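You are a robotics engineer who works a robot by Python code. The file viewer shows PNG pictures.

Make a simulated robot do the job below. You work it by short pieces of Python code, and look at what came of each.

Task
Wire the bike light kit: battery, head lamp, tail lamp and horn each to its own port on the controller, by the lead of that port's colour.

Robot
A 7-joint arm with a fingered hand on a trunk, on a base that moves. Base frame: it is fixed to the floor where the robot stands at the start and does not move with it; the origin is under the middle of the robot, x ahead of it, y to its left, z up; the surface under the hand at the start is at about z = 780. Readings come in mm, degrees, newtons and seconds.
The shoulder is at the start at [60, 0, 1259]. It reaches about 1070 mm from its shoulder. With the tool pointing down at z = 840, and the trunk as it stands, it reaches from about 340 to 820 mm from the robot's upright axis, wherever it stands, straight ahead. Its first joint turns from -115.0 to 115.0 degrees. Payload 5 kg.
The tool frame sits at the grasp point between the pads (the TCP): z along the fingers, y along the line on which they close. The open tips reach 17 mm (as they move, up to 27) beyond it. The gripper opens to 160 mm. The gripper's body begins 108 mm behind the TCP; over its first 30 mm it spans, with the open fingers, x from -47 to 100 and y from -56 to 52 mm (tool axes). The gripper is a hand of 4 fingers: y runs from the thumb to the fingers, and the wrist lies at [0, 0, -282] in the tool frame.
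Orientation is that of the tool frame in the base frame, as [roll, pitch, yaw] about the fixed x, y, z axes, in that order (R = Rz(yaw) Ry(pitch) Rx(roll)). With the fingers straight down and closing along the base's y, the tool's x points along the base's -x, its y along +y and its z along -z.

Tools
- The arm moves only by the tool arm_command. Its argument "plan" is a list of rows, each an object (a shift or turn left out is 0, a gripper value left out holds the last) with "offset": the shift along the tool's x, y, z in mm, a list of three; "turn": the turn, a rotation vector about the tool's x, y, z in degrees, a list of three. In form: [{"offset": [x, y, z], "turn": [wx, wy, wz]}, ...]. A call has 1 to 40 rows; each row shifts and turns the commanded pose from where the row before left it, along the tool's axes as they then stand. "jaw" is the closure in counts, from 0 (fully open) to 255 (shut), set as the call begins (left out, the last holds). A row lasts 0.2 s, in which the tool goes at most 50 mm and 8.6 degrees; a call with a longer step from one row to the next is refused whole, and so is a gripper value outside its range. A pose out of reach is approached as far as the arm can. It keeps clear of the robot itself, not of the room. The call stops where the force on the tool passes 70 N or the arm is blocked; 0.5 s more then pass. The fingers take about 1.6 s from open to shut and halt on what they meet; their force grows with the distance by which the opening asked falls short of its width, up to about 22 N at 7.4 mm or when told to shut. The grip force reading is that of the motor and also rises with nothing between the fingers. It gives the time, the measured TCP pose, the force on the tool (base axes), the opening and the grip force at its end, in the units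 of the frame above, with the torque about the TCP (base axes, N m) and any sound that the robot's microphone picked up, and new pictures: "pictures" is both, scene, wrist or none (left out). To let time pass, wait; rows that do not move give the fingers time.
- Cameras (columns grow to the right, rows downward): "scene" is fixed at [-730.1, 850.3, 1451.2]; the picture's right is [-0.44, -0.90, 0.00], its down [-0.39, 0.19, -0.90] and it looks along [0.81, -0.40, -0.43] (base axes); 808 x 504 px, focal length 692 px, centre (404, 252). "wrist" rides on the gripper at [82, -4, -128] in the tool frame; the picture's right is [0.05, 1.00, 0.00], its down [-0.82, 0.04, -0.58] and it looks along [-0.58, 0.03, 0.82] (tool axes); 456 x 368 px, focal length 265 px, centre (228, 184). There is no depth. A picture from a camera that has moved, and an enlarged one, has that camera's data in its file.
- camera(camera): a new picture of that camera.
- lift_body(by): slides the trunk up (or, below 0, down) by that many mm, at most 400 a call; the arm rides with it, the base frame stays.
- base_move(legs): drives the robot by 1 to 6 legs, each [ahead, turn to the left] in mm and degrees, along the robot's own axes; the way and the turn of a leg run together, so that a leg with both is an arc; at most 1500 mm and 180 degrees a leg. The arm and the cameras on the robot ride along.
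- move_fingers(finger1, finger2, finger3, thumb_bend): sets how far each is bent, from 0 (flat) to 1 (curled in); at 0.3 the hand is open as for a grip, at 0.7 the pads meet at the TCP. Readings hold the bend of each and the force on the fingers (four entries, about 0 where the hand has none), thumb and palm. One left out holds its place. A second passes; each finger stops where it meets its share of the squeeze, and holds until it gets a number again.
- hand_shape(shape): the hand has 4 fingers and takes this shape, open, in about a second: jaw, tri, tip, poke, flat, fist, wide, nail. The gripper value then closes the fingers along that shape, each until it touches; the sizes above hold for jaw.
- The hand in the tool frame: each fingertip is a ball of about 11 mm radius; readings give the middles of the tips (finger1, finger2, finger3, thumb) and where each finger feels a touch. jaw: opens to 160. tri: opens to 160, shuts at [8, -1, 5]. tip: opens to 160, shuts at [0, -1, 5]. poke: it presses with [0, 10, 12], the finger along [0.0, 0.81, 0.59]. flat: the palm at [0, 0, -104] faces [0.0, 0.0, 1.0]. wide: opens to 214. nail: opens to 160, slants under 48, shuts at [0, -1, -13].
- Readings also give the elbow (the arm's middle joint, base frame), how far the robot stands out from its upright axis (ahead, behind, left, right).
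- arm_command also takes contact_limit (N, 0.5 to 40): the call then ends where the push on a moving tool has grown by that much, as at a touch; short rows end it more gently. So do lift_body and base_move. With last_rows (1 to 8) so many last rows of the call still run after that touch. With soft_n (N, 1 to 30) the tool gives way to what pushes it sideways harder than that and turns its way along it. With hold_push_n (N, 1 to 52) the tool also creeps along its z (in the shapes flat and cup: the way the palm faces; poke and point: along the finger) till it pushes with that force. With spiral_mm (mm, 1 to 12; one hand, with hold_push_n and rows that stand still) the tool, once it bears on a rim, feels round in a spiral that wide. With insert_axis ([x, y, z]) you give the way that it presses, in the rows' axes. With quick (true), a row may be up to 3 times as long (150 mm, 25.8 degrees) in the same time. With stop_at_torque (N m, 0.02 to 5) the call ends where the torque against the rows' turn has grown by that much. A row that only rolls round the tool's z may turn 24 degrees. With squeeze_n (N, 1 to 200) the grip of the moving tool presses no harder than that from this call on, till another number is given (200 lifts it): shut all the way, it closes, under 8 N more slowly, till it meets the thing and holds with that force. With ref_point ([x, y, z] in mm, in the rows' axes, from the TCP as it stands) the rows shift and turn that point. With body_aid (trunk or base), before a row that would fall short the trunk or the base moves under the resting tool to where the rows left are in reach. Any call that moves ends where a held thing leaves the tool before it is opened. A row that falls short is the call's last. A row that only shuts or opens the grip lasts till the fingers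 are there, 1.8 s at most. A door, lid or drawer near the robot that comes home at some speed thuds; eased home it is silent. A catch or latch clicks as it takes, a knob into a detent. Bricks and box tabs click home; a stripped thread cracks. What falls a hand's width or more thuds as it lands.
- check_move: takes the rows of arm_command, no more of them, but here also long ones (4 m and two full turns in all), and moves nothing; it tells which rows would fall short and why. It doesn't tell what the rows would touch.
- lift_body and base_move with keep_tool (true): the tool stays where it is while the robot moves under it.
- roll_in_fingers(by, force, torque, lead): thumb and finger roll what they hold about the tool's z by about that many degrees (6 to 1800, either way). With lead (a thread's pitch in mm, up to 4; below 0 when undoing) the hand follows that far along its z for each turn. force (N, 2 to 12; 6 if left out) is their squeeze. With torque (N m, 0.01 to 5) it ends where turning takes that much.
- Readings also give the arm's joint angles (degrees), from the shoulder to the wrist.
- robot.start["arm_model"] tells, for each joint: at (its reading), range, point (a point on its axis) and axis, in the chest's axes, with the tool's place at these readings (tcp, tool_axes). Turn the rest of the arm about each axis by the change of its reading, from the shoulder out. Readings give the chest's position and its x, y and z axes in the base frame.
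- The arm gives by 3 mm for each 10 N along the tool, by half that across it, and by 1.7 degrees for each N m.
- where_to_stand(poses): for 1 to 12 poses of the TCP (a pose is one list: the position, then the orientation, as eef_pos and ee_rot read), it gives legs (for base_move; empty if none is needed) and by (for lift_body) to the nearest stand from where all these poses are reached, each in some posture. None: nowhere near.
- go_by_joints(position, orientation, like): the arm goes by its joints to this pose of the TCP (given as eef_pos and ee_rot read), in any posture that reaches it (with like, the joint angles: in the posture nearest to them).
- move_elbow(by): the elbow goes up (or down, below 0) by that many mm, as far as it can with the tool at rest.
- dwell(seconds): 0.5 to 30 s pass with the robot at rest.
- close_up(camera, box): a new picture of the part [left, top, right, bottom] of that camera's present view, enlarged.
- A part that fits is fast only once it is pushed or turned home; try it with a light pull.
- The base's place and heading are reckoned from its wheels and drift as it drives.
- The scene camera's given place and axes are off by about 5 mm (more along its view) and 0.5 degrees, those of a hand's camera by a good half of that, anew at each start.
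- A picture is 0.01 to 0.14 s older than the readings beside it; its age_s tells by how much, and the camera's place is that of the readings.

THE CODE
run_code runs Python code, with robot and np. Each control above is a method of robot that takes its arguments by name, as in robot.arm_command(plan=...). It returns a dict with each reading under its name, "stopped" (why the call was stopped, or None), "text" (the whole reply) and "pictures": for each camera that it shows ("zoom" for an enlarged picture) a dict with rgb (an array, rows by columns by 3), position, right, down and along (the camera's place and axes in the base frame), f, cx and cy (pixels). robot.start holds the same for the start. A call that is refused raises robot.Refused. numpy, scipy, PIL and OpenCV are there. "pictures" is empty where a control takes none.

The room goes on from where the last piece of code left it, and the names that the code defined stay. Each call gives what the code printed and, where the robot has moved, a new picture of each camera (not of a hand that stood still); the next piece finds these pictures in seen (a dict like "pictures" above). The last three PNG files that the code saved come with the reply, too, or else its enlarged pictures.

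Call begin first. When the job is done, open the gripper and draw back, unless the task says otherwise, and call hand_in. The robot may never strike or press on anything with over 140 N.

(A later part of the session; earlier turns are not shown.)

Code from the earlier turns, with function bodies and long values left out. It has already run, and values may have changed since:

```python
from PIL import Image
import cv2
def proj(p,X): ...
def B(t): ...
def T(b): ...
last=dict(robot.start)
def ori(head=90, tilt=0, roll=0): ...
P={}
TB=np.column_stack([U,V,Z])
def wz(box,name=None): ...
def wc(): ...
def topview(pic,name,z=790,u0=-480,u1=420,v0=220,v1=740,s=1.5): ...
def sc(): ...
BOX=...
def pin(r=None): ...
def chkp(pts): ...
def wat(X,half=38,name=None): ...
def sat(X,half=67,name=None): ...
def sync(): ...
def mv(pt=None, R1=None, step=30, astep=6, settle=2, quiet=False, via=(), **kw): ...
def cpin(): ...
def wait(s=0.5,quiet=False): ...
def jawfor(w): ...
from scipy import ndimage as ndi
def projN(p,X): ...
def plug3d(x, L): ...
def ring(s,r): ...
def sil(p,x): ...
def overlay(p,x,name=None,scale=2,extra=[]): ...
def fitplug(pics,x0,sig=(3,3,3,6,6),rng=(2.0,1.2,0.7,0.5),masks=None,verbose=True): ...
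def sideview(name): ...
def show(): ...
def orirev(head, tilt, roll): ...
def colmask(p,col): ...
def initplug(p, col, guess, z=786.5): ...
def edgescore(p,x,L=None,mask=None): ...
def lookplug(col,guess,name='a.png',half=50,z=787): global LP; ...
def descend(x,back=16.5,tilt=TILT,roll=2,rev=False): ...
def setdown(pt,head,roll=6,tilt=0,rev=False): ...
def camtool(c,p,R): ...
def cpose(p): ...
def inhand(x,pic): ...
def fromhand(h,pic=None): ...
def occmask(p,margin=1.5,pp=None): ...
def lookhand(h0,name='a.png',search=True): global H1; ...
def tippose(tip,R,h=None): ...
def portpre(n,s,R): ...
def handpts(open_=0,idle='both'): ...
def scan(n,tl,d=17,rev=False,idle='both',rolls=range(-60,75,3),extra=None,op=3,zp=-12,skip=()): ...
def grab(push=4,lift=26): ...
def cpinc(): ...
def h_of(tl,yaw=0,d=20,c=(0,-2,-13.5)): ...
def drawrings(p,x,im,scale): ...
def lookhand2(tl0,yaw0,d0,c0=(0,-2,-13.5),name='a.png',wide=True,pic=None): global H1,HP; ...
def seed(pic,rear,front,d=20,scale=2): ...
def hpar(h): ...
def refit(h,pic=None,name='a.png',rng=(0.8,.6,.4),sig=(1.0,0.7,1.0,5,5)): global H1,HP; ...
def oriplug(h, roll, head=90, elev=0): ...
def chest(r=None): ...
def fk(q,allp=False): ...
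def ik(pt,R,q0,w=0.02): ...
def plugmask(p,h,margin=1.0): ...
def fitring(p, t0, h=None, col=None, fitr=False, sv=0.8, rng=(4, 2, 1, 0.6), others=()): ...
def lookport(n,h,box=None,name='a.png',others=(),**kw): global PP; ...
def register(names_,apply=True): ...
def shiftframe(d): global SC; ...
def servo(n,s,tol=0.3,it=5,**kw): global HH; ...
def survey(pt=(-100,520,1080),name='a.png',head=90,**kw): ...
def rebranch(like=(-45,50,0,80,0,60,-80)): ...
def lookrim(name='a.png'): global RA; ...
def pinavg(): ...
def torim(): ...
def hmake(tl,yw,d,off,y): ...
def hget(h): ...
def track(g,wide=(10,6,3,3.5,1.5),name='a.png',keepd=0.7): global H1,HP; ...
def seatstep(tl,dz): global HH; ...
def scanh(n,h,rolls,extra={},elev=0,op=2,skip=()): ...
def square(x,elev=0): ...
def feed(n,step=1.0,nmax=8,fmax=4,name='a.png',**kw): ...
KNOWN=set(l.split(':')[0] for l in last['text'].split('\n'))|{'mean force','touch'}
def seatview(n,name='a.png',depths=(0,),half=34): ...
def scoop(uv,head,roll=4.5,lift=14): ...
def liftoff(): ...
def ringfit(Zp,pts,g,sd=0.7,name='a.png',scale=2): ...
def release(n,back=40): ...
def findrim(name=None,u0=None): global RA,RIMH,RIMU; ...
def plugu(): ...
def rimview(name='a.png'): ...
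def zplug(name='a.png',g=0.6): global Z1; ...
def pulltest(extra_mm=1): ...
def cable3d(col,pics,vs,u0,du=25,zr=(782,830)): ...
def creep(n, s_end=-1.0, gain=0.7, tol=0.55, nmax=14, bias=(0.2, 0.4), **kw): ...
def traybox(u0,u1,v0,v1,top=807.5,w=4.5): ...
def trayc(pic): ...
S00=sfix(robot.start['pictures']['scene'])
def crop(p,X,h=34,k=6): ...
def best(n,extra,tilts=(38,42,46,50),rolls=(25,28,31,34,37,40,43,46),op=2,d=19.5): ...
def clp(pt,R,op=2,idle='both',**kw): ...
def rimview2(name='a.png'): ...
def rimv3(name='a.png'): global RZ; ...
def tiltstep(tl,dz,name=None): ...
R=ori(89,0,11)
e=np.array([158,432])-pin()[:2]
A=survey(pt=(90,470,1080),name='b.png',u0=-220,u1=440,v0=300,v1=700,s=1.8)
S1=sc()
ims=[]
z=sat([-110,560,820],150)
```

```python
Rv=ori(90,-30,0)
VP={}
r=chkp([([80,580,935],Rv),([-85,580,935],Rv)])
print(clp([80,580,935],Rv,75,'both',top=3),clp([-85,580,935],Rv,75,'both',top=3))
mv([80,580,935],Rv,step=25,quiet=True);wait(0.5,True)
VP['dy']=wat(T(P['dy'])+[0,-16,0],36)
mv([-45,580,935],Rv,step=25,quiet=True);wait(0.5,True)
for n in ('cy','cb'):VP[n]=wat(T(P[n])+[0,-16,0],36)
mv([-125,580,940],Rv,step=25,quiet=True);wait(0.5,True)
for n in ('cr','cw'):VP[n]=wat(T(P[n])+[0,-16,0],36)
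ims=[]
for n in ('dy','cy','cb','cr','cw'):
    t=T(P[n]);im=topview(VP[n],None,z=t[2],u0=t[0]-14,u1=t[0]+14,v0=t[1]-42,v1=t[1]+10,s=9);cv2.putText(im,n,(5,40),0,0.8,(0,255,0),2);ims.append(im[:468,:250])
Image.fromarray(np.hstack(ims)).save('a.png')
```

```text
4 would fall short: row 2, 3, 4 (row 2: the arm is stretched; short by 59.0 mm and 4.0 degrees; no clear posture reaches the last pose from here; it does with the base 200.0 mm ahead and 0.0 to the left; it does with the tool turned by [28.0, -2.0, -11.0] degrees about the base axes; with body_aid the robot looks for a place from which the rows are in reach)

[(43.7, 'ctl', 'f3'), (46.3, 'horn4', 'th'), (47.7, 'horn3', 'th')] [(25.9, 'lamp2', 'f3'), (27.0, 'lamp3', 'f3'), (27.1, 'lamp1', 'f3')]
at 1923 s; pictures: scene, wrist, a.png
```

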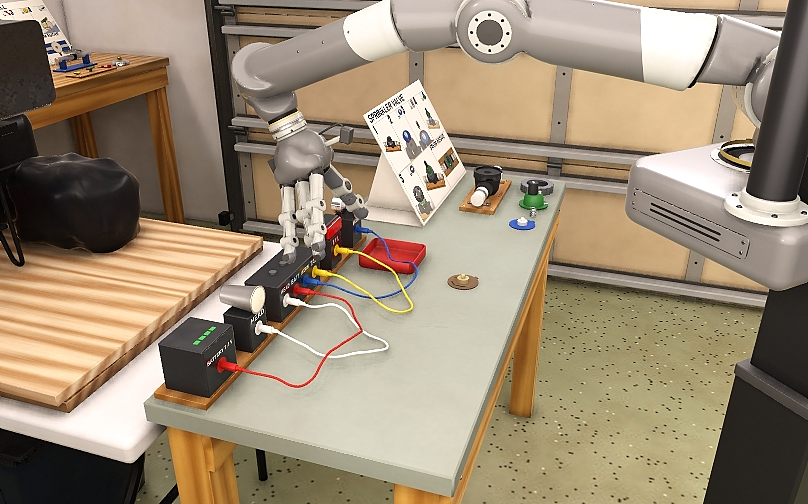

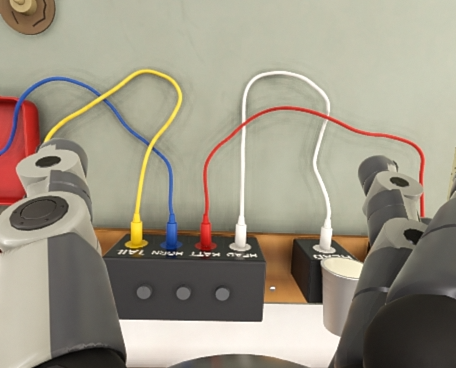

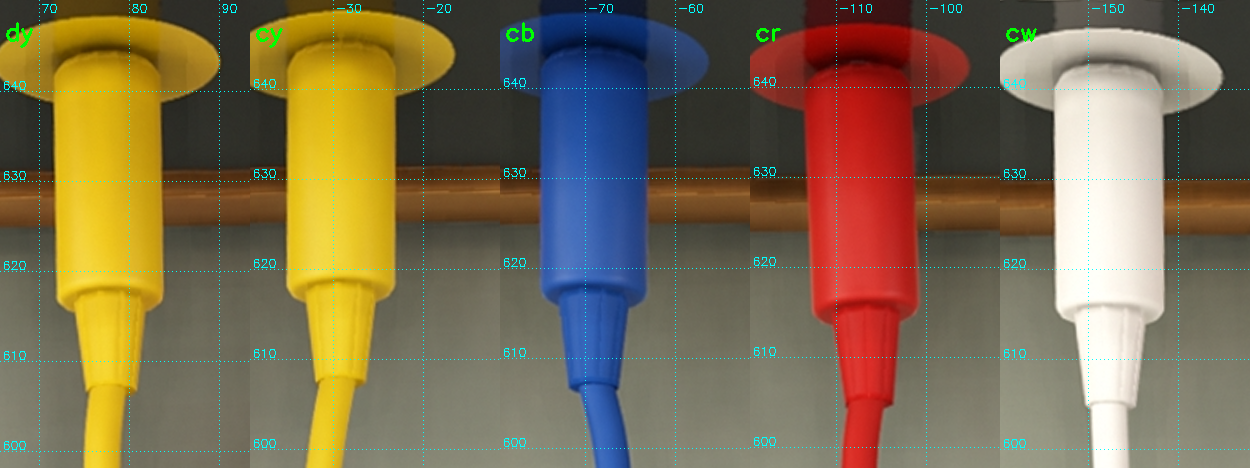

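```python
sync();print(pin(),last['joint angles'])
mv(cpin()+[0,-70,40],ori(90,-15,0),step=20,quiet=True);sync();print(pin())
import os,glob
fs=sorted(glob.glob('*.png'));print(len(fs),fs[:5],fs[-12:])
SP={n:sat(T(P[n])+[0,-15,0],22) for n in P}
res_={}
for n in ('dy','cy','cb','cr','cw'):
    t=T(P[n]);pics=[VP[n],SP[n]];ts=[]
    # shift each picture's frame so that its ring centre sits on the nominal one
    for p in pics:
        x0=np.array([*t,90,0.])
        ph=np.linspace(0,2*np.pi,120,endpoint=False)
        val=cv2.GaussianBlur(p['rgb'].max(2).astype(np.float32),(0,0),0.8)
        def sc_(d):
            o=[]
            for rr in (12.69-0.35,12.69+0.35):
                q=projN(p,(t+np.column_stack([rr*np.cos(ph),0*ph,rr*np.sin(ph)]))@TB.T)+d-0.5
                o.append(ndi.map_coordinates(val,[q[:,1],q[:,0]],order=1,mode='nearest'))
            return np.sqrt(np.clip(o[0]-o[1],0,None)).sum()
        b=max(((sc_(np.array([a,c])),a,c) for a in np.arange(-45,45,1.5) for c in np.arange(-45,45,1.5)))
        b=max(((sc_(np.array([a,c])),a,c) for a in np.arange(b[1]-2,b[1]+2,0.25) for c in np.arange(b[2]-2,b[2]+2,0.25)))
        p2=dict(p);p2['cx']=p['cx']+b[1];p2['cy']=p['cy']+b[2];ts.append(p2)
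    x=fitplug(ts,np.array([*(t-[0,0.5,0]),90,0.]),sig=(0.3,3,0.3,4,4),rng=(1.2,.8,.5),verbose=False)
    print(n,'shoulder-ring',(x[:3]-t).round(2),'head %.1f elev %.1f'%(x[3],x[4]))
    res_[n]=(ts,x)
Image.fromarray(np.hstack([overlay(res_[n][0][0],res_[n][1])[100:640,280:640] for n in ('cb','cr','dy')])).save('a.png')
```

```text
[-121.04  544.38  983.83] [-50.7, 74.1, -14.1, 38.1, -126.9, -117.6, 126.8]
[-121.36  474.56 1024.72]
7 ['a.png', 'b.png', 'c.png', 'nail.png', 'tip.png'] ['a.png', 'b.png', 'c.png', 'nail.png', 'tip.png', 'tmp.png', 'tri.png']
dy shoulder-ring [ 0.02 -0.96  0.11] head 90.7 elev -1.6
cy shoulder-ring [ 0.06 -0.02 -0.13] head 89.5 elev 0.4
cb shoulder-ring [-0.04 -0.48 -0.13] head 89.4 elev 0.5
cr shoulder-ring [ 0.17 -1.17 -0.15] head 91.9 elev 0.2
cw shoulder-ring [-0.06 -0.57 -0.23] head 90.1 elev 2.1
at 1926 s; pictures: scene, wrist, a.png
```

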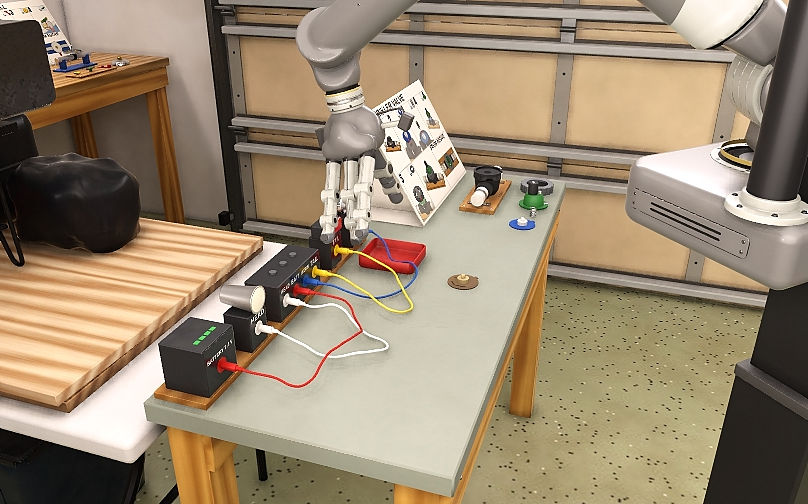

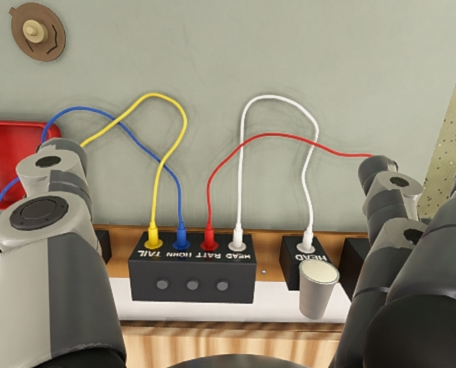

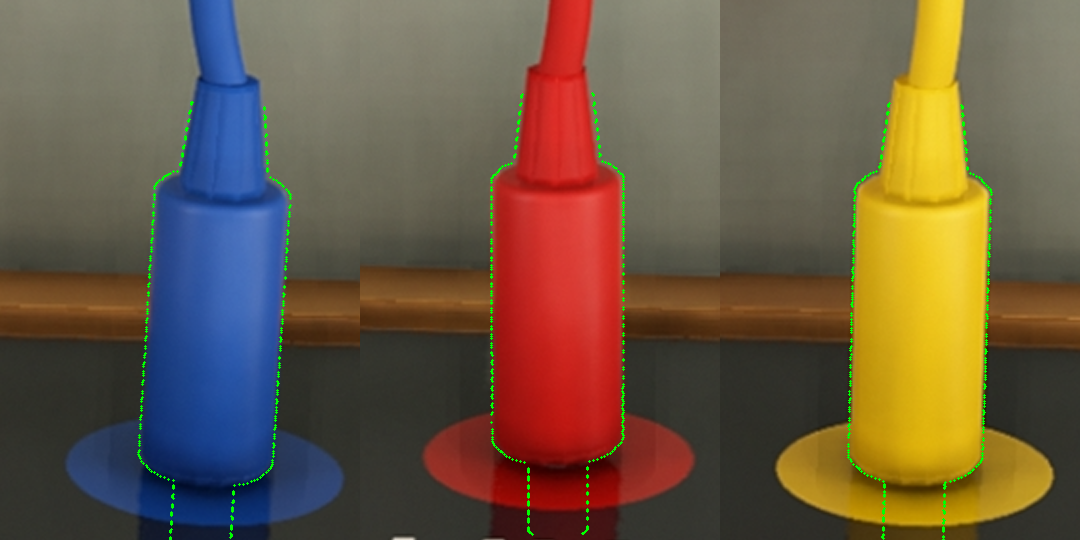

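```python
BOX['tray']=[103,210,481,610,780,807.5]
def cyl(n):
    t=T(P[n]);o={}
    for i,(a,b) in enumerate([(6,2.3),(4.9,4.3),(2.3,6)]):
        o[f'{n}{i}']=[t[0]-a,t[0]+a,t[1]-27,t[1],t[2]-b,t[2]+b]
    o[n+'r']=[t[0]-3.3,t[0]+3.3,t[1]-45,t[1]-27,t[2]-3.3,t[2]+3.3]
    return o
def presspose(n,head,tilt,roll,h=9.5,back=35):
    R=ori(head,tilt,roll);up=-T(R[:,2]);up[1]=0;up/=np.linalg.norm(up)
    return T(P[n])+[0,-back,0]+h*up,R,up
for n,opts in (('dy',[(95,15,16),(98,15,16),(95,15,20)]),('cr',[(90,15,0),(95,15,0),(98,15,0),(95,20,0),(95,15,2),(95,25,1)])):
    ex={}
    for m in P:
        if m!=n:ex.update(cyl(m))
    for o in opts:
        pt,R,up=presspose(n,*o,back=33)
        print(n,o,pt,clp(pt,R,-2,'sq',extra=ex,top=5))
print(T(P['cr']),T(P['cw']),T(P['cb']))
```

```text
dy (95, 15, 16) [ 82.43 607.16 840.47] [(-3.2, 'ctl', 'f3'), (11.4, 'cy2', 'f3'), (12.3, 'cy1', 'f3'), (13.1, 'cyr', 'f1'), (13.3, 'tail', 'f3')]
dy (98, 15, 16) [ 82.53 607.16 840.44] [(2.0, 'ctl', 'f3'), (11.0, 'cy2', 'f3'), (12.1, 'cy1', 'f3'), (13.9, 'cy0', 'f3'), (15.6, 'tail', 'f3')]
dy (95, 15, 20) [ 83.04 607.16 840.26] [(-3.3, 'ctl', 'f3'), (11.6, 'tail', 'f3'), (12.6, 'tray', 'th'), (16.6, 'cyr', 'f1'), (17.7, 'tail', 'th')]
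cr (90, 15, 0) [-105.6   606.68  840.23] [(-1.0, 'cbr', 'th'), (-0.4, 'cb2', 'th'), (0.5, 'cb1', 'th'), (0.6, 'cwr', 'f2'), (1.3, 'cw2', 'f2')]
cr (95, 15, 0) [-105.38  606.68  840.23] [(-2.2, 'cb2', 'th'), (-1.0, 'cb1', 'th'), (-1.0, 'cbr', 'th'), (0.4, 'cb0', 'th'), (0.7, 'cwr', 'f2')]
cr (98, 15, 0) [-105.25  606.68  840.22] [(-3.0, 'cb2', 'th'), (-1.7, 'cb1', 'th'), (-1.0, 'cbr', 'th'), (-0.2, 'cb0', 'th'), (0.8, 'cwr', 'f2')]
cr (95, 20, 0) [-105.3   606.68  840.22] [(-2.2, 'cb2', 'th'), (-1.3, 'cbr', 'th'), (-1.0, 'cb1', 'th'), (0.4, 'cb0', 'th'), (0.6, 'cwr', 'f2')]
cr (95, 15, 2) [-105.05  606.68  840.21] [(-3.4, 'cb2', 'th'), (-2.3, 'cbr', 'th'), (-2.1, 'cb1', 'th'), (-0.7, 'cb0', 'th'), (2.0, 'cwr', 'f2')]
cr (95, 25, 1) [-105.05  606.68  840.21] [(-2.7, 'cb2', 'th'), (-2.2, 'cbr', 'th'), (-1.5, 'cb1', 'th'), (-0.2, 'cb0', 'th'), (1.0, 'cwr', 'f2')]
[-105.6   639.68  830.73] [-145.86  639.92  830.58] [-65.55 639.79 830.94]
at 1926 s; pictures: none, as the robot has not moved
```

```python
pt,Rp,up=presspose('dy',102,15,16,back=38)
ex={}
for m in P:
    if m!='dy':ex.update(cyl(m))
print(clp(pt+[0,7,0],Rp,-2,'sq',extra=ex,top=5),clp(pt+22*up,Rp,-2,'sq',extra=ex,top=3))
r=chkp([([70,540,960],Rp),(pt+60*up+[0,-10,0],Rp),(pt,Rp),(pt+[0,10,0],Rp)])
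if 'every row' in r['text']:
    mv([70,540,960],Rp,step=25,astep=5,quiet=True)
    mv(jaw=255,squeeze_n=15,settle=12,quiet=True);show();sync()
    mv(pt+22*up,Rp,via=[(pt+60*up+[0,-15,0],Rp)],step=8,contact_limit=3);show()
    z=wz([165,110,285,215]);Image.fromarray(cv2.resize(z['rgb'],None,fx=2,fy=2)).save('a.png')
    z=sat([50,610,845],50);Image.fromarray(z['rgb']).save('b.png')
```

```text
[(7.0, 'ctl', 'f3'), (10.7, 'cy2', 'f3'), (11.3, 'tail', 'th'), (11.9, 'cy1', 'f3'), (12.8, 'hornb', 'th')] [(14.7, 'horn0', 'th'), (15.0, 'ctl', 'f3'), (15.1, 'horn1', 'th')]
5 every row is in reach

nail [[30.5, 96.2, 4.2], [0.7, 5.9, -13.2], [-29.2, 98.3, 2.7], [0.4, -12.2, -15.0]] w 0.0 gf 14.8 [0.0, 0.0, 0.1, 0.0, 0.0, 0.0] None
t 1942.2 pin [ 87.29 603.2  861.64] err [-2.42  1.08  0.41] [ 0.2  -0.01 -0.02] F [ 0.63  0.36 -0.3 ] w 0.0 gf 15.4 ff [0.0, 0.0, 0.0, 0.0, 0.0, 0.0]  
nail [[30.8, 94.5, 3.6], [0.7, 5.9, -13.2], [-30.2, 95.1, 4.2], [0.4, -12.2, -15.0]] w 0.0 gf 15.4 [0.0, 0.0, 0.0, 0.0, 0.0, 0.0] None
at 1942 s; pictures: scene, wrist, a.png, b.png
```

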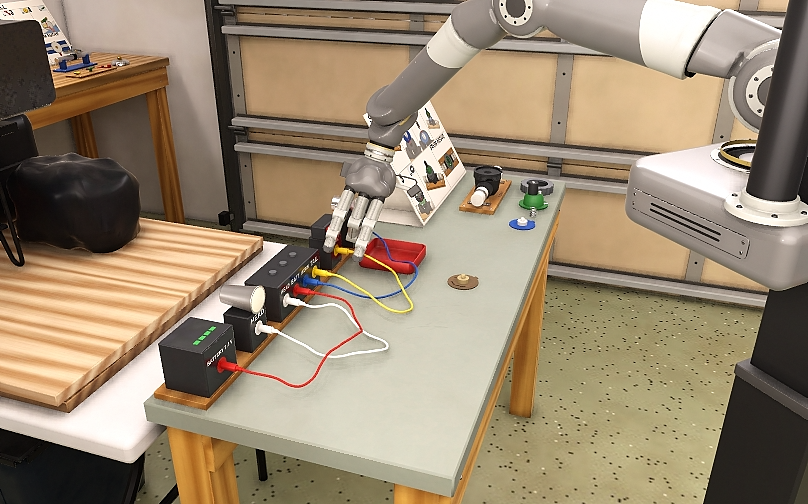

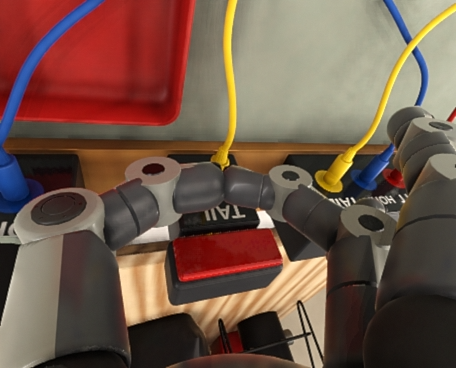

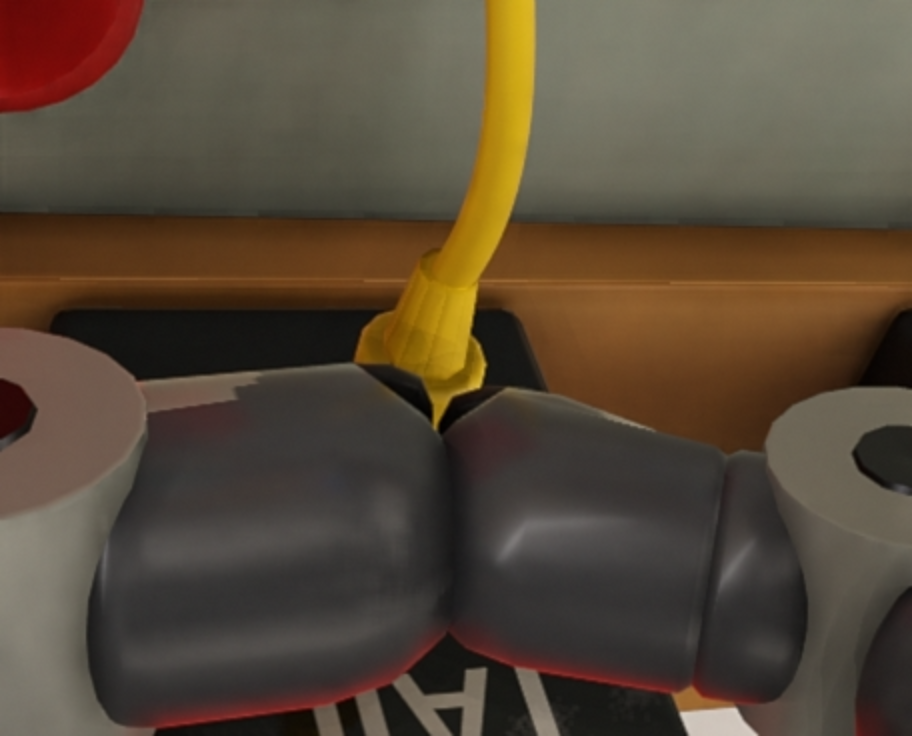

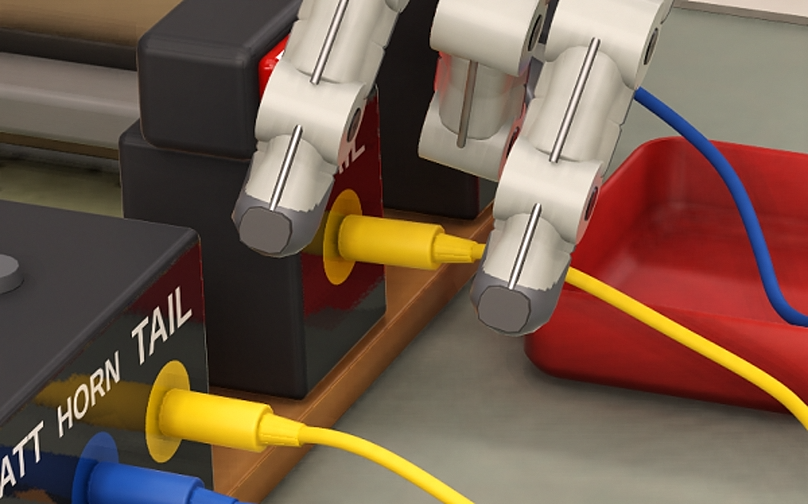

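```python
PIN=np.array([0.5,-3.1,-14.0])
def hoverpress(n,head,tilt,roll,name='a.png'):
    global Rp,up,pt
    pt,Rp,up=presspose(n,head,tilt,roll,h=16,back=36)
    ex={}
    for m in P:
        if m!=n:ex.update(cyl(m))
    print(clp(pt+[0,7,-2],Rp,-4,'sq',extra=ex,top=5))
    return ex
ex=hoverpress('dy',102,0,16)
r=chkp([(pt+14*up,Rp),(pt-4*up,Rp),(pt+[0,10,0],Rp)])
def lookrear(n,name='a.png'):
    z=wz([185,120,265,200]);x0=np.array([*(T(P[n])-[0,1,0]),90,0.])
    im=cv2.resize(z['rgb'],None,fx=2,fy=2,interpolation=cv2.INTER_CUBIC)
    for s_,r_ in[(-25,6.1),(-26,4.1),(-35.8,2.95)]:
        for a in projN(z,plug3d(x0,ring(s_,r_)[::2]))*2:cv2.circle(im,(int(a[0]),int(a[1])),1,(0,255,0),-1)
    p,R=cpose(z);c=T(p+R@PIN)
    for k in np.arange(8,40,2.):
        a=proj(z,B(c-k*up))*2;cv2.circle(im,(int(a[0]),int(a[1])),2,(255,0,255),-1)
    Image.fromarray(im).save(name);print('pinch',c,'rel',c-T(P[n]));return z
if 'every row' in r['text']:
    mv(pt+12*up,Rp,step=3,astep=2.5,contact_limit=3,settle=3)
    ZR=lookrear('dy')
    z=sat([60,610,840],40);Image.fromarray(z['rgb']).save('b.png')
```

```text
[(3.6, 'hornb', 'th'), (4.3, 'horn0', 'th'), (4.5, 'ctl', 'f3'), (4.8, 'horn1', 'th'), (6.7, 'tail', 'th')]
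3 every row is in reach

t 1944.3 pin [ 84.75 604.27 858.78] err [-2.47  0.17  0.44] [ 0.06  0.22 -0.34] F [ 0.49  0.22 -0.5 ] w 0.0 gf 14.8 ff [0.0, 0.0, 0.1, 0.0, 0.1, 0.1]  
pinch [ 84.79 604.54 859.14] rel [  5.18 -35.62  27.74]
at 1944 s; pictures: scene, wrist, a.png, b.png
```

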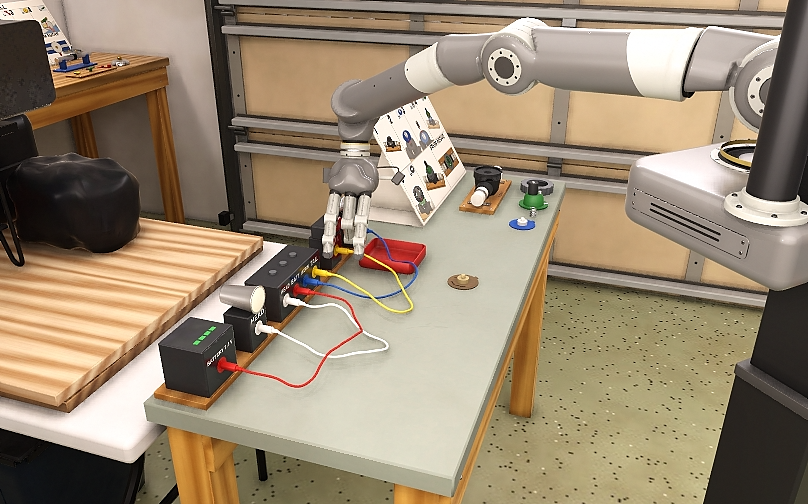

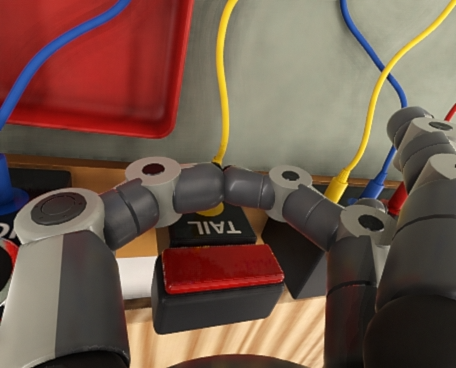

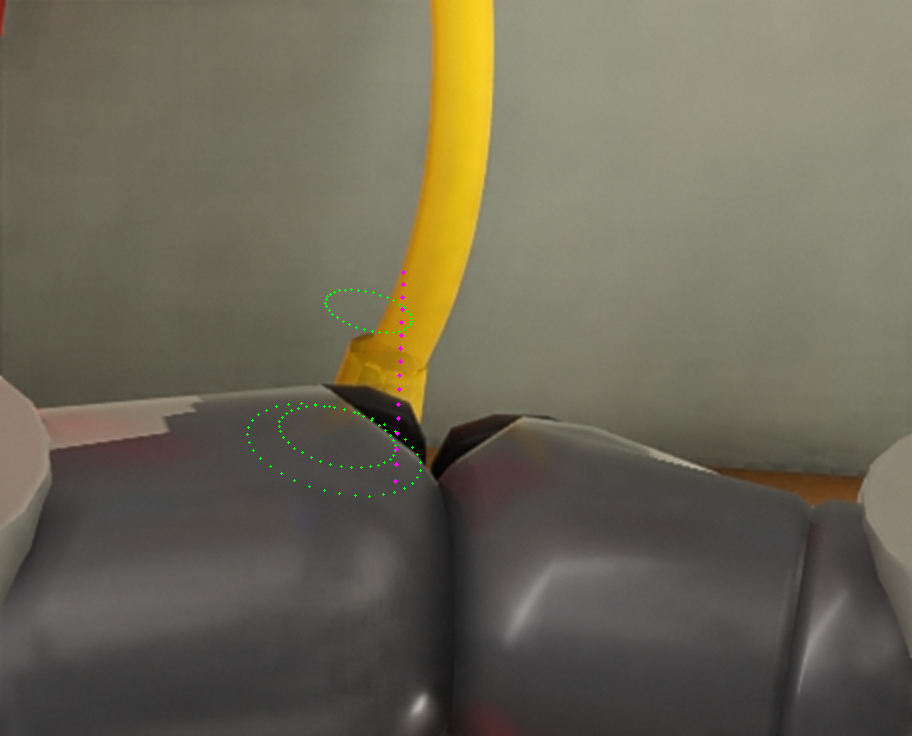

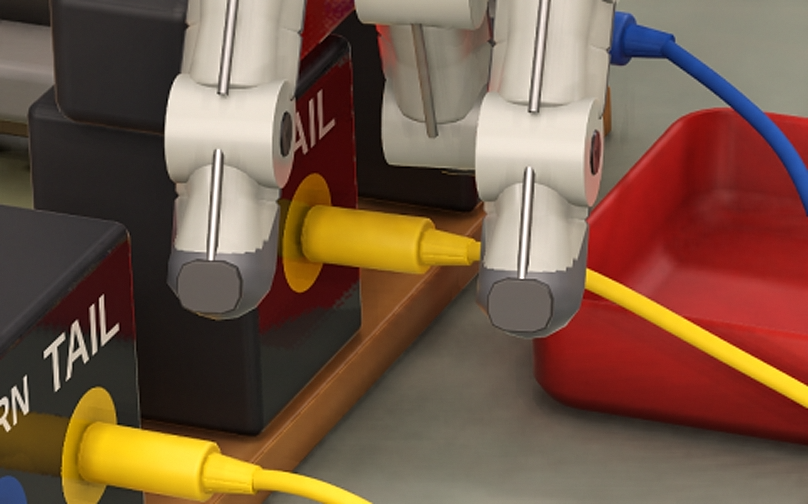

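```python
PIN=np.array([0.5,-0.8,-14.0])
side=np.array([up[2],0,-up[0]])
mv(cpin()+3.6*side+[0,1.5,0]-5*up,step=1.5,settle=3,quiet=True)
ZR=lookrear('dy','c.png')
r=mv(cpin()-12*up,step=0.7,contact_limit=1.5,settle=0);show()
ZR=lookrear('dy')
z=sat([75,612,836],25);Image.fromarray(z['rgb']).save('b.png')
```

```text
pinch [ 85.   606.65 854.26] rel [  5.39 -33.51  22.86]
t 1949.8 pin [ 81.61 604.87 842.04] err [-2.28 -0.28  0.39] [ 0.1   0.02 -0.24] F [-0.28  0.14  0.5 ] w 0.0 gf 14.7 ff [0.0, 0.0, 0.0, 0.1, 0.0, 0.0]  
nail [[30.8, 94.5, 3.6], [0.7, 5.9, -13.2], [-30.2, 95.1, 4.2], [0.4, -12.2, -15.0]] w 0.0 gf 14.7 [0.0, 0.0, 0.0, 0.1, 0.0, 0.0] None
pinch [ 81.42 605.09 842.4 ] rel [  1.81 -35.07  11.  ]
at 1950 s; pictures: scene, wrist, c.png, a.png, b.png
```

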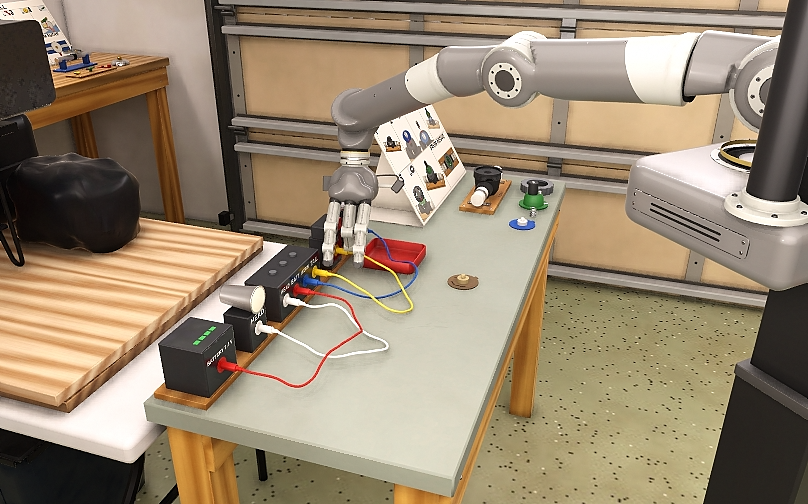

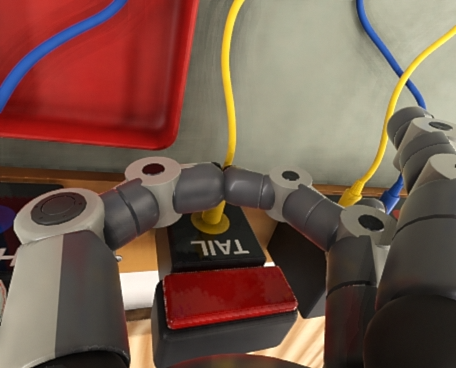

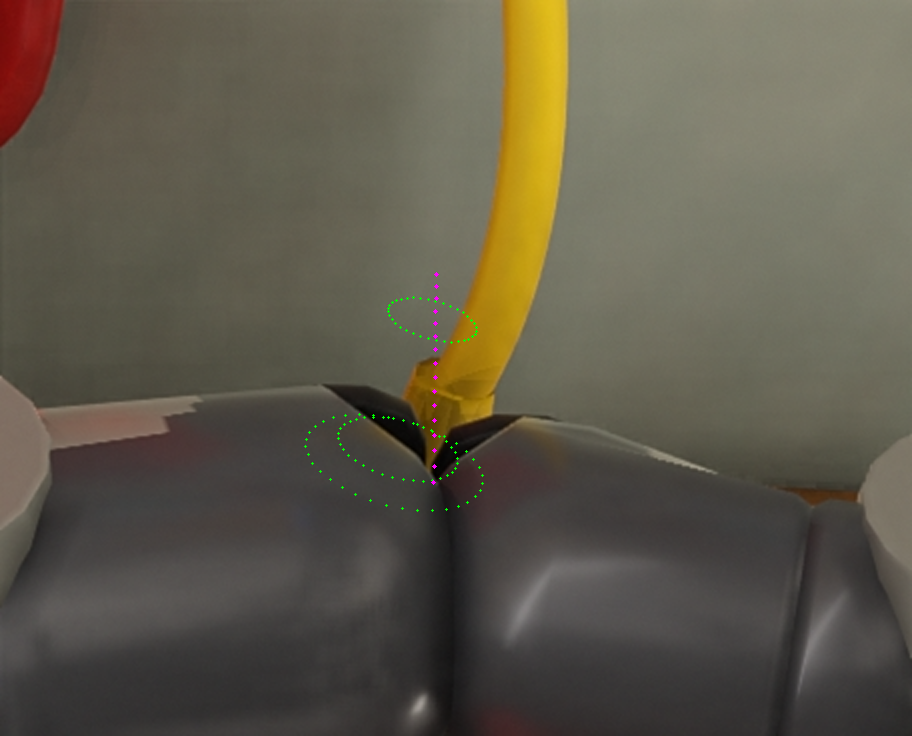

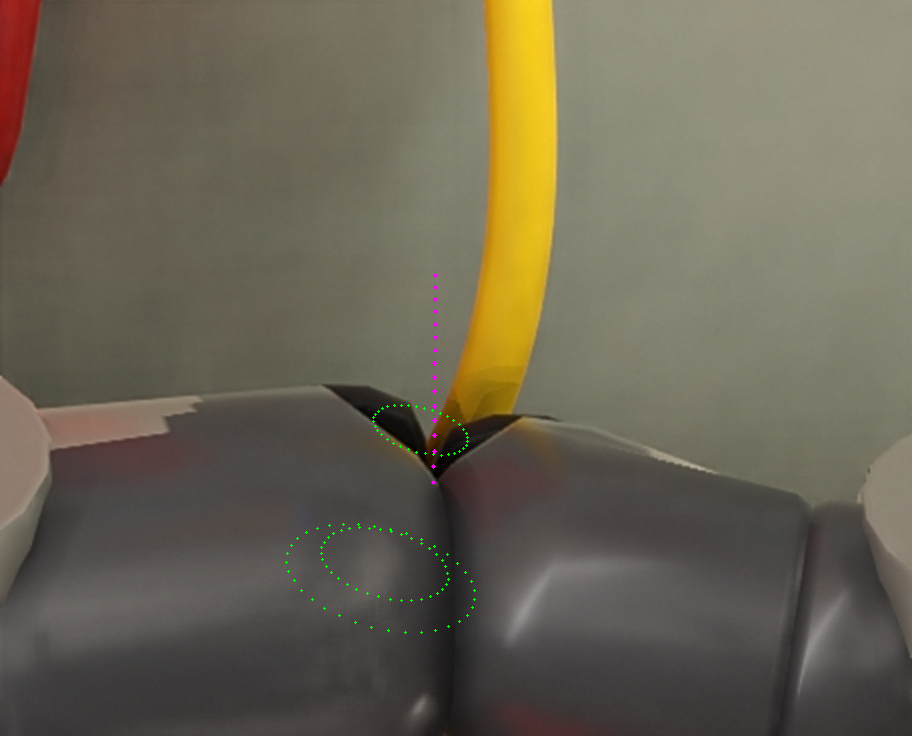

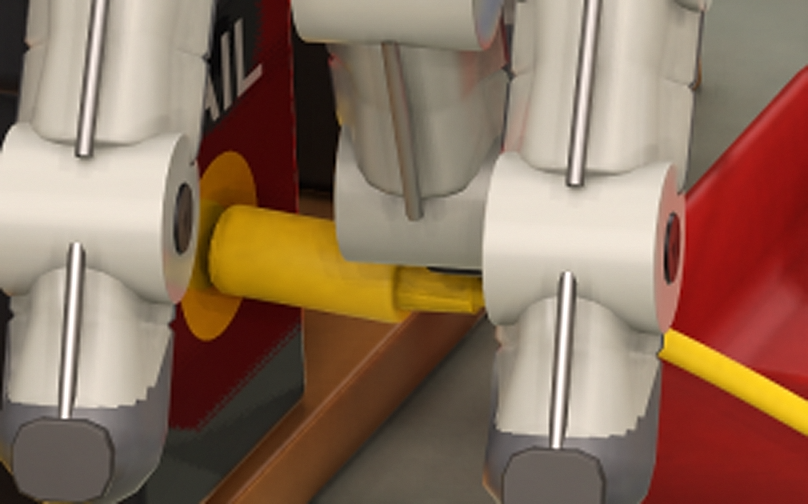

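```python
r=mv(cpin()-3.0*up,step=0.6,contact_limit=1.2,settle=0);show()
wait(0.5);print(T(last['mean force']))
z=sat([75,612,836],25);Image.fromarray(z['rgb']).save('b.png')
ZR=lookrear('dy')
```

```text
t 1951.3 pin [ 79.52 604.43 839.03] err [0. 0. 0.] [0. 0. 0.] F [0.13 0.57 0.2 ] w 0.0 gf 14.9 ff [0.0, 0.1, 0.0, 0.0, 0.1, 0.1] STOP: stopped in row 5: the force on the tool changed by as much as was asked; the commanded pose now lies on the row's line, as far along as the tool got 
nail [[30.8, 94.5, 3.6], [0.7, 5.9, -13.2], [-30.2, 95.1, 4.2], [0.4, -12.2, -15.0]] w 0.0 gf 14.9 [0.0, 0.1, 0.0, 0.0, 0.1, 0.1] None
t 1951.9 pin [ 79.52 604.43 839.03] err [0. 0. 0.] [0. 0. 0.] F [-0.43  0.14  0.5 ] w 0.0 gf 15.3 ff [0.0, 0.1, 0.1, 0.1, 0.1, 0.0]  
[0.56 0.01 0.62]
pinch [ 80.06 605.76 841.02] rel [  0.44 -34.4    9.62]
at 1952 s; pictures: scene, wrist, b.png, a.png
```

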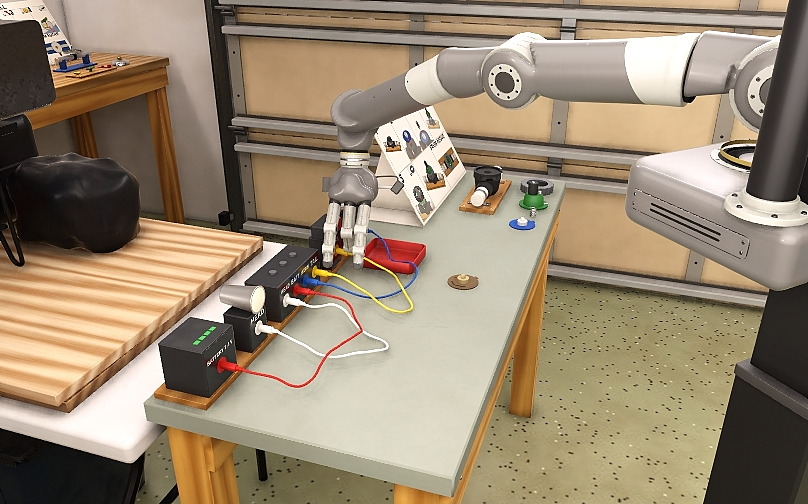

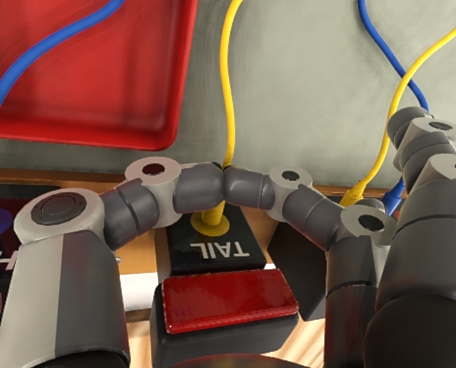

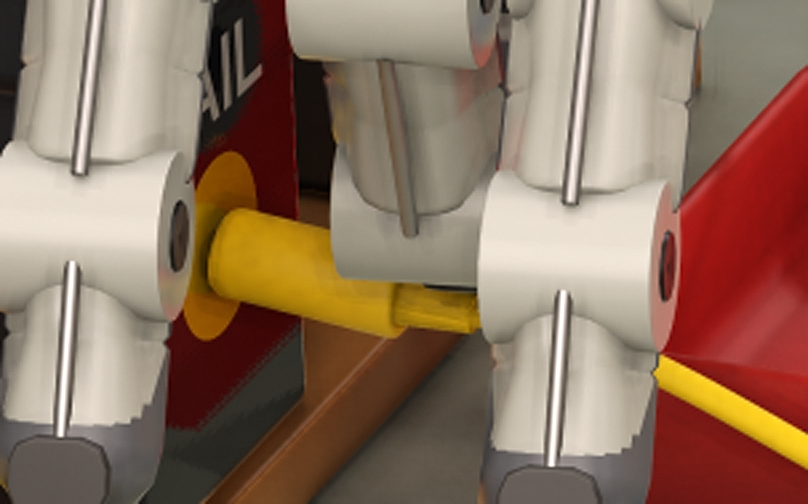

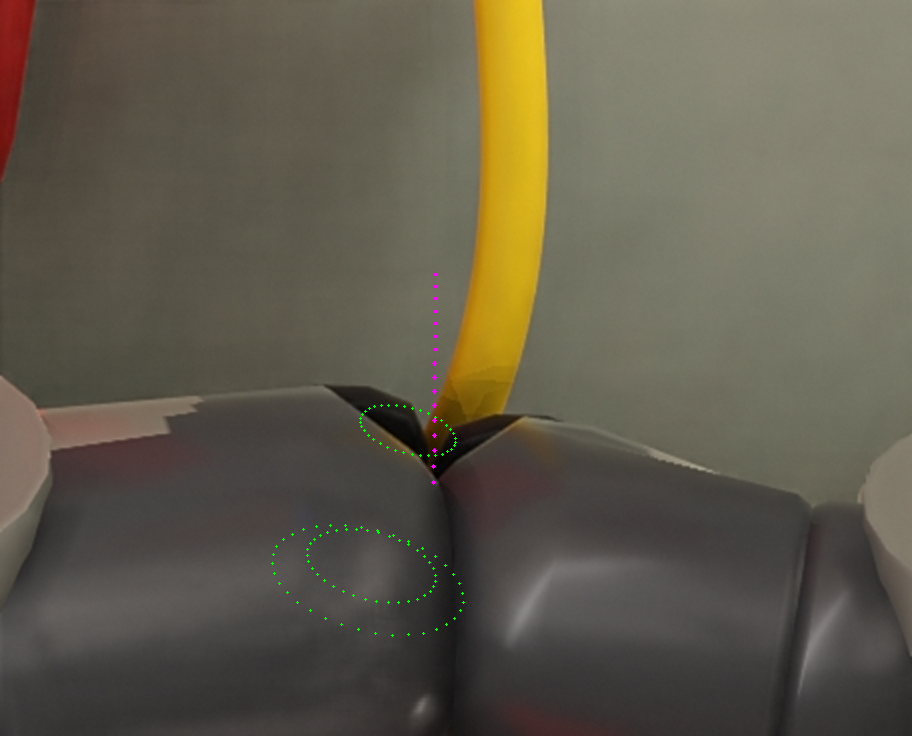

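```python
r=mv(cpin()+2.2*up,step=1,settle=3,quiet=True);print(pinavg(),T(r['mean force']))
z=sat([75,612,836],25);Image.fromarray(z['rgb']).save('c.png')
for i in range(12):
    r=mv(cpin()+[0,1.0,0],step=0.5,settle=3,quiet=True)
    F=T(r['mean force']);extra=[l for l in r['text'].split('\n') if l.split(':')[0] not in KNOWN]
    print(pinavg(),F,r['finger forces'],r['grip_width'],r.get('touch'),extra)
    if extra or np.linalg.norm(F)>4:break
z=sat([75,612,836],25);Image.fromarray(z['rgb']).save('b.png')
```

```text
[ 81.73 605.87 844.12] [0.16 0.22 0.02]
[ 81.73 605.88 844.07] [ 0.47  0.15 -0.06] [0.0, 0.0, 0.1, 0.0, 0.0, 0.0] 0.0 None []
[ 82.17 607.58 843.48] [-0.08 -0.09  0.55] [0.1, 0.0, 0.0, 0.0, 0.0, 0.0] 0.0 None []
[ 81.75 608.58 843.63] [-0.33  0.22  0.13] [0.1, 0.0, 0.1, 0.1, 0.0, 0.1] 0.0 None []
[ 82.44 609.3  843.41] [ 0.08 -0.26  0.12] [0.1, 0.1, 0.0, 0.0, 0.1, 0.0] 0.0 None []
[ 82.72 610.32 843.8 ] [-0.38  0.09 -0.18] [0.1, 0.1, 0.1, 0.2, 0.0, 0.0] 0.0 None []
[ 81.61 610.78 843.66] [-0.13 -0.07  0.35] [0.0, 0.1, 0.0, 0.1, 0.0, 0.0] 0.0 None []
[ 80.89 611.62 843.68] [ 0.2   0.05 -0.22] [0.0, 0.0, 0.0, 0.0, 0.1, 0.0] 0.0 None []
[ 81.63 612.55 842.6 ] [-0.19 -0.5   1.86] [0.0, 0.1, 0.1, 0.0, 0.0, 0.1] 0.0 None []
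[ 81.56 613.06 842.86] [ 0.17 -0.27  1.08] [0.1, 0.0, 0.1, 0.0, 0.1, 0.0] 0.0 None []
[ 82.65 613.3  841.89] [ 0.12 -0.09  0.3 ] [0.0, 0.0, 0.1, 0.1, 0.0, 0.0] 0.0 None []
[ 82.66 613.47 842.15] [ 0.48 -0.29  0.8 ] [0.0, 0.0, 0.0, 0.0, 0.0, 0.0] 0.0 None []
[ 82.81 613.03 842.23] [ 0.26 -0.02  0.54] [0.0, 0.1, 0.0, 0.0, 0.1, 0.0] 0.0 None []
at 1968 s; pictures: scene, wrist, c.png, b.png
```

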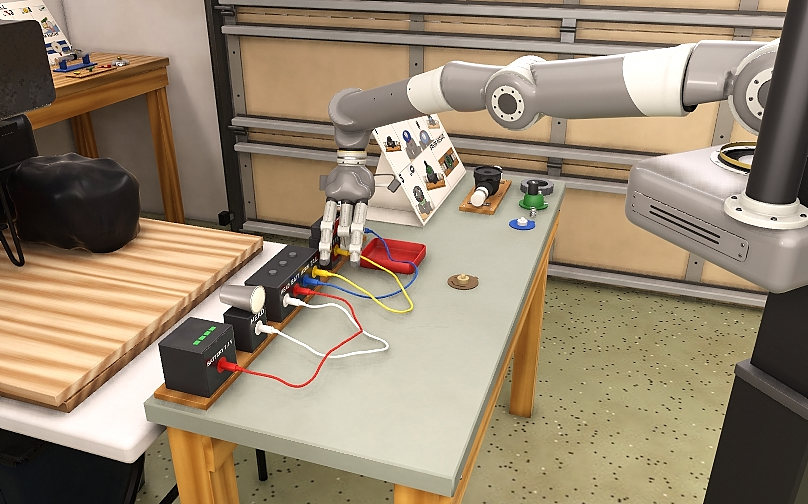

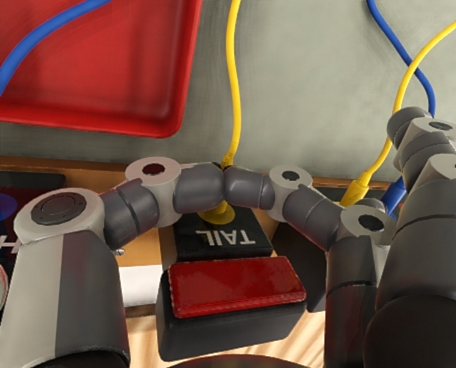

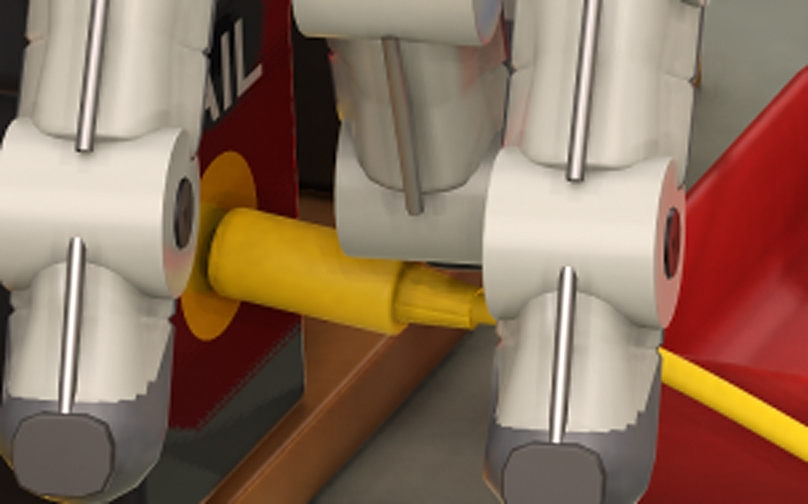

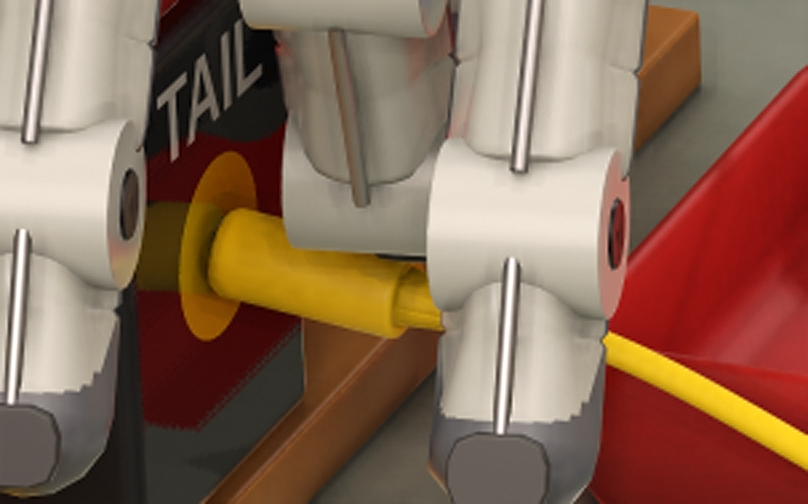

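```python
sync()
mv(cpin()+12*up,step=2,quiet=True)
mv(cpin()+[0,-40,30],step=8,quiet=True)
mv([90,500,980],ori(90,-5,5),step=20,quiet=True);sync()
def gap(n,pics,show_=None):
    t=T(P[n]);ts=[]
    for p in pics:
        ph=np.linspace(0,2*np.pi,120,endpoint=False)
        val=cv2.GaussianBlur(p['rgb'].max(2).astype(np.float32),(0,0),0.8)
        Q=[projN(p,(t+np.column_stack([rr*np.cos(ph),0*ph,rr*np.sin(ph)]))@TB.T) for rr in (12.69-0.35,12.69+0.35)]
        def sc_(d):
            o=[ndi.map_coordinates(val,[q[:,1]+d[1]-.5,q[:,0]+d[0]-.5],order=1,mode='nearest') for q in Q]
            return np.sqrt(np.clip(o[0]-o[1],0,None)).sum()
        b=max(((sc_((a,c)),a,c) for a in np.arange(-45,45,1.5) for c in np.arange(-45,45,1.5)))
        b=max(((sc_((a,c)),a,c) for a in np.arange(b[1]-2,b[1]+2,0.25) for c in np.arange(b[2]-2,b[2]+2,0.25)))
        p2=dict(p);p2['cx']=p['cx']+b[1];p2['cy']=p['cy']+b[2];ts.append(p2)
    best=None
    for el in (0,4,8):
        x=fitplug(ts,np.array([*(t-[0,0.5,0]),90,el]),sig=(0.3,3,0.3,4,4),rng=(1.5,1.0,.7,.5),verbose=False)
        s_=sum(edgescore(p,x)(x) for p in ts)
        if best is None or s_>best[0]:best=(s_,x)
    x=best[1];print(n,'shoulder-ring',(x[:3]-t).round(2),'head %.1f elev %.1f'%(x[3],x[4]))
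    if show_:Image.fromarray(np.hstack([cv2.resize(overlay(p,x),(600,480)) for p in ts])).save(show_)
    return x
mv(jaw=0,settle=10,quiet=True)
mv([80,520,990],ori(90,-22,0),step=20,quiet=True);wait(0.5,True)
xdy=gap('dy',[wat(T(P['dy'])+[0,-16,0],36),sat(T(P['dy'])+[0,-15,0],22)],'a.png')
z=seatview('dy',name='b.png',depths=(0,),half=22)
```

```text
dy shoulder-ring [ 0.01 -0.92 -0.42] head 89.6 elev 4.8
at 1979 s; pictures: scene, wrist, a.png, b.png
```

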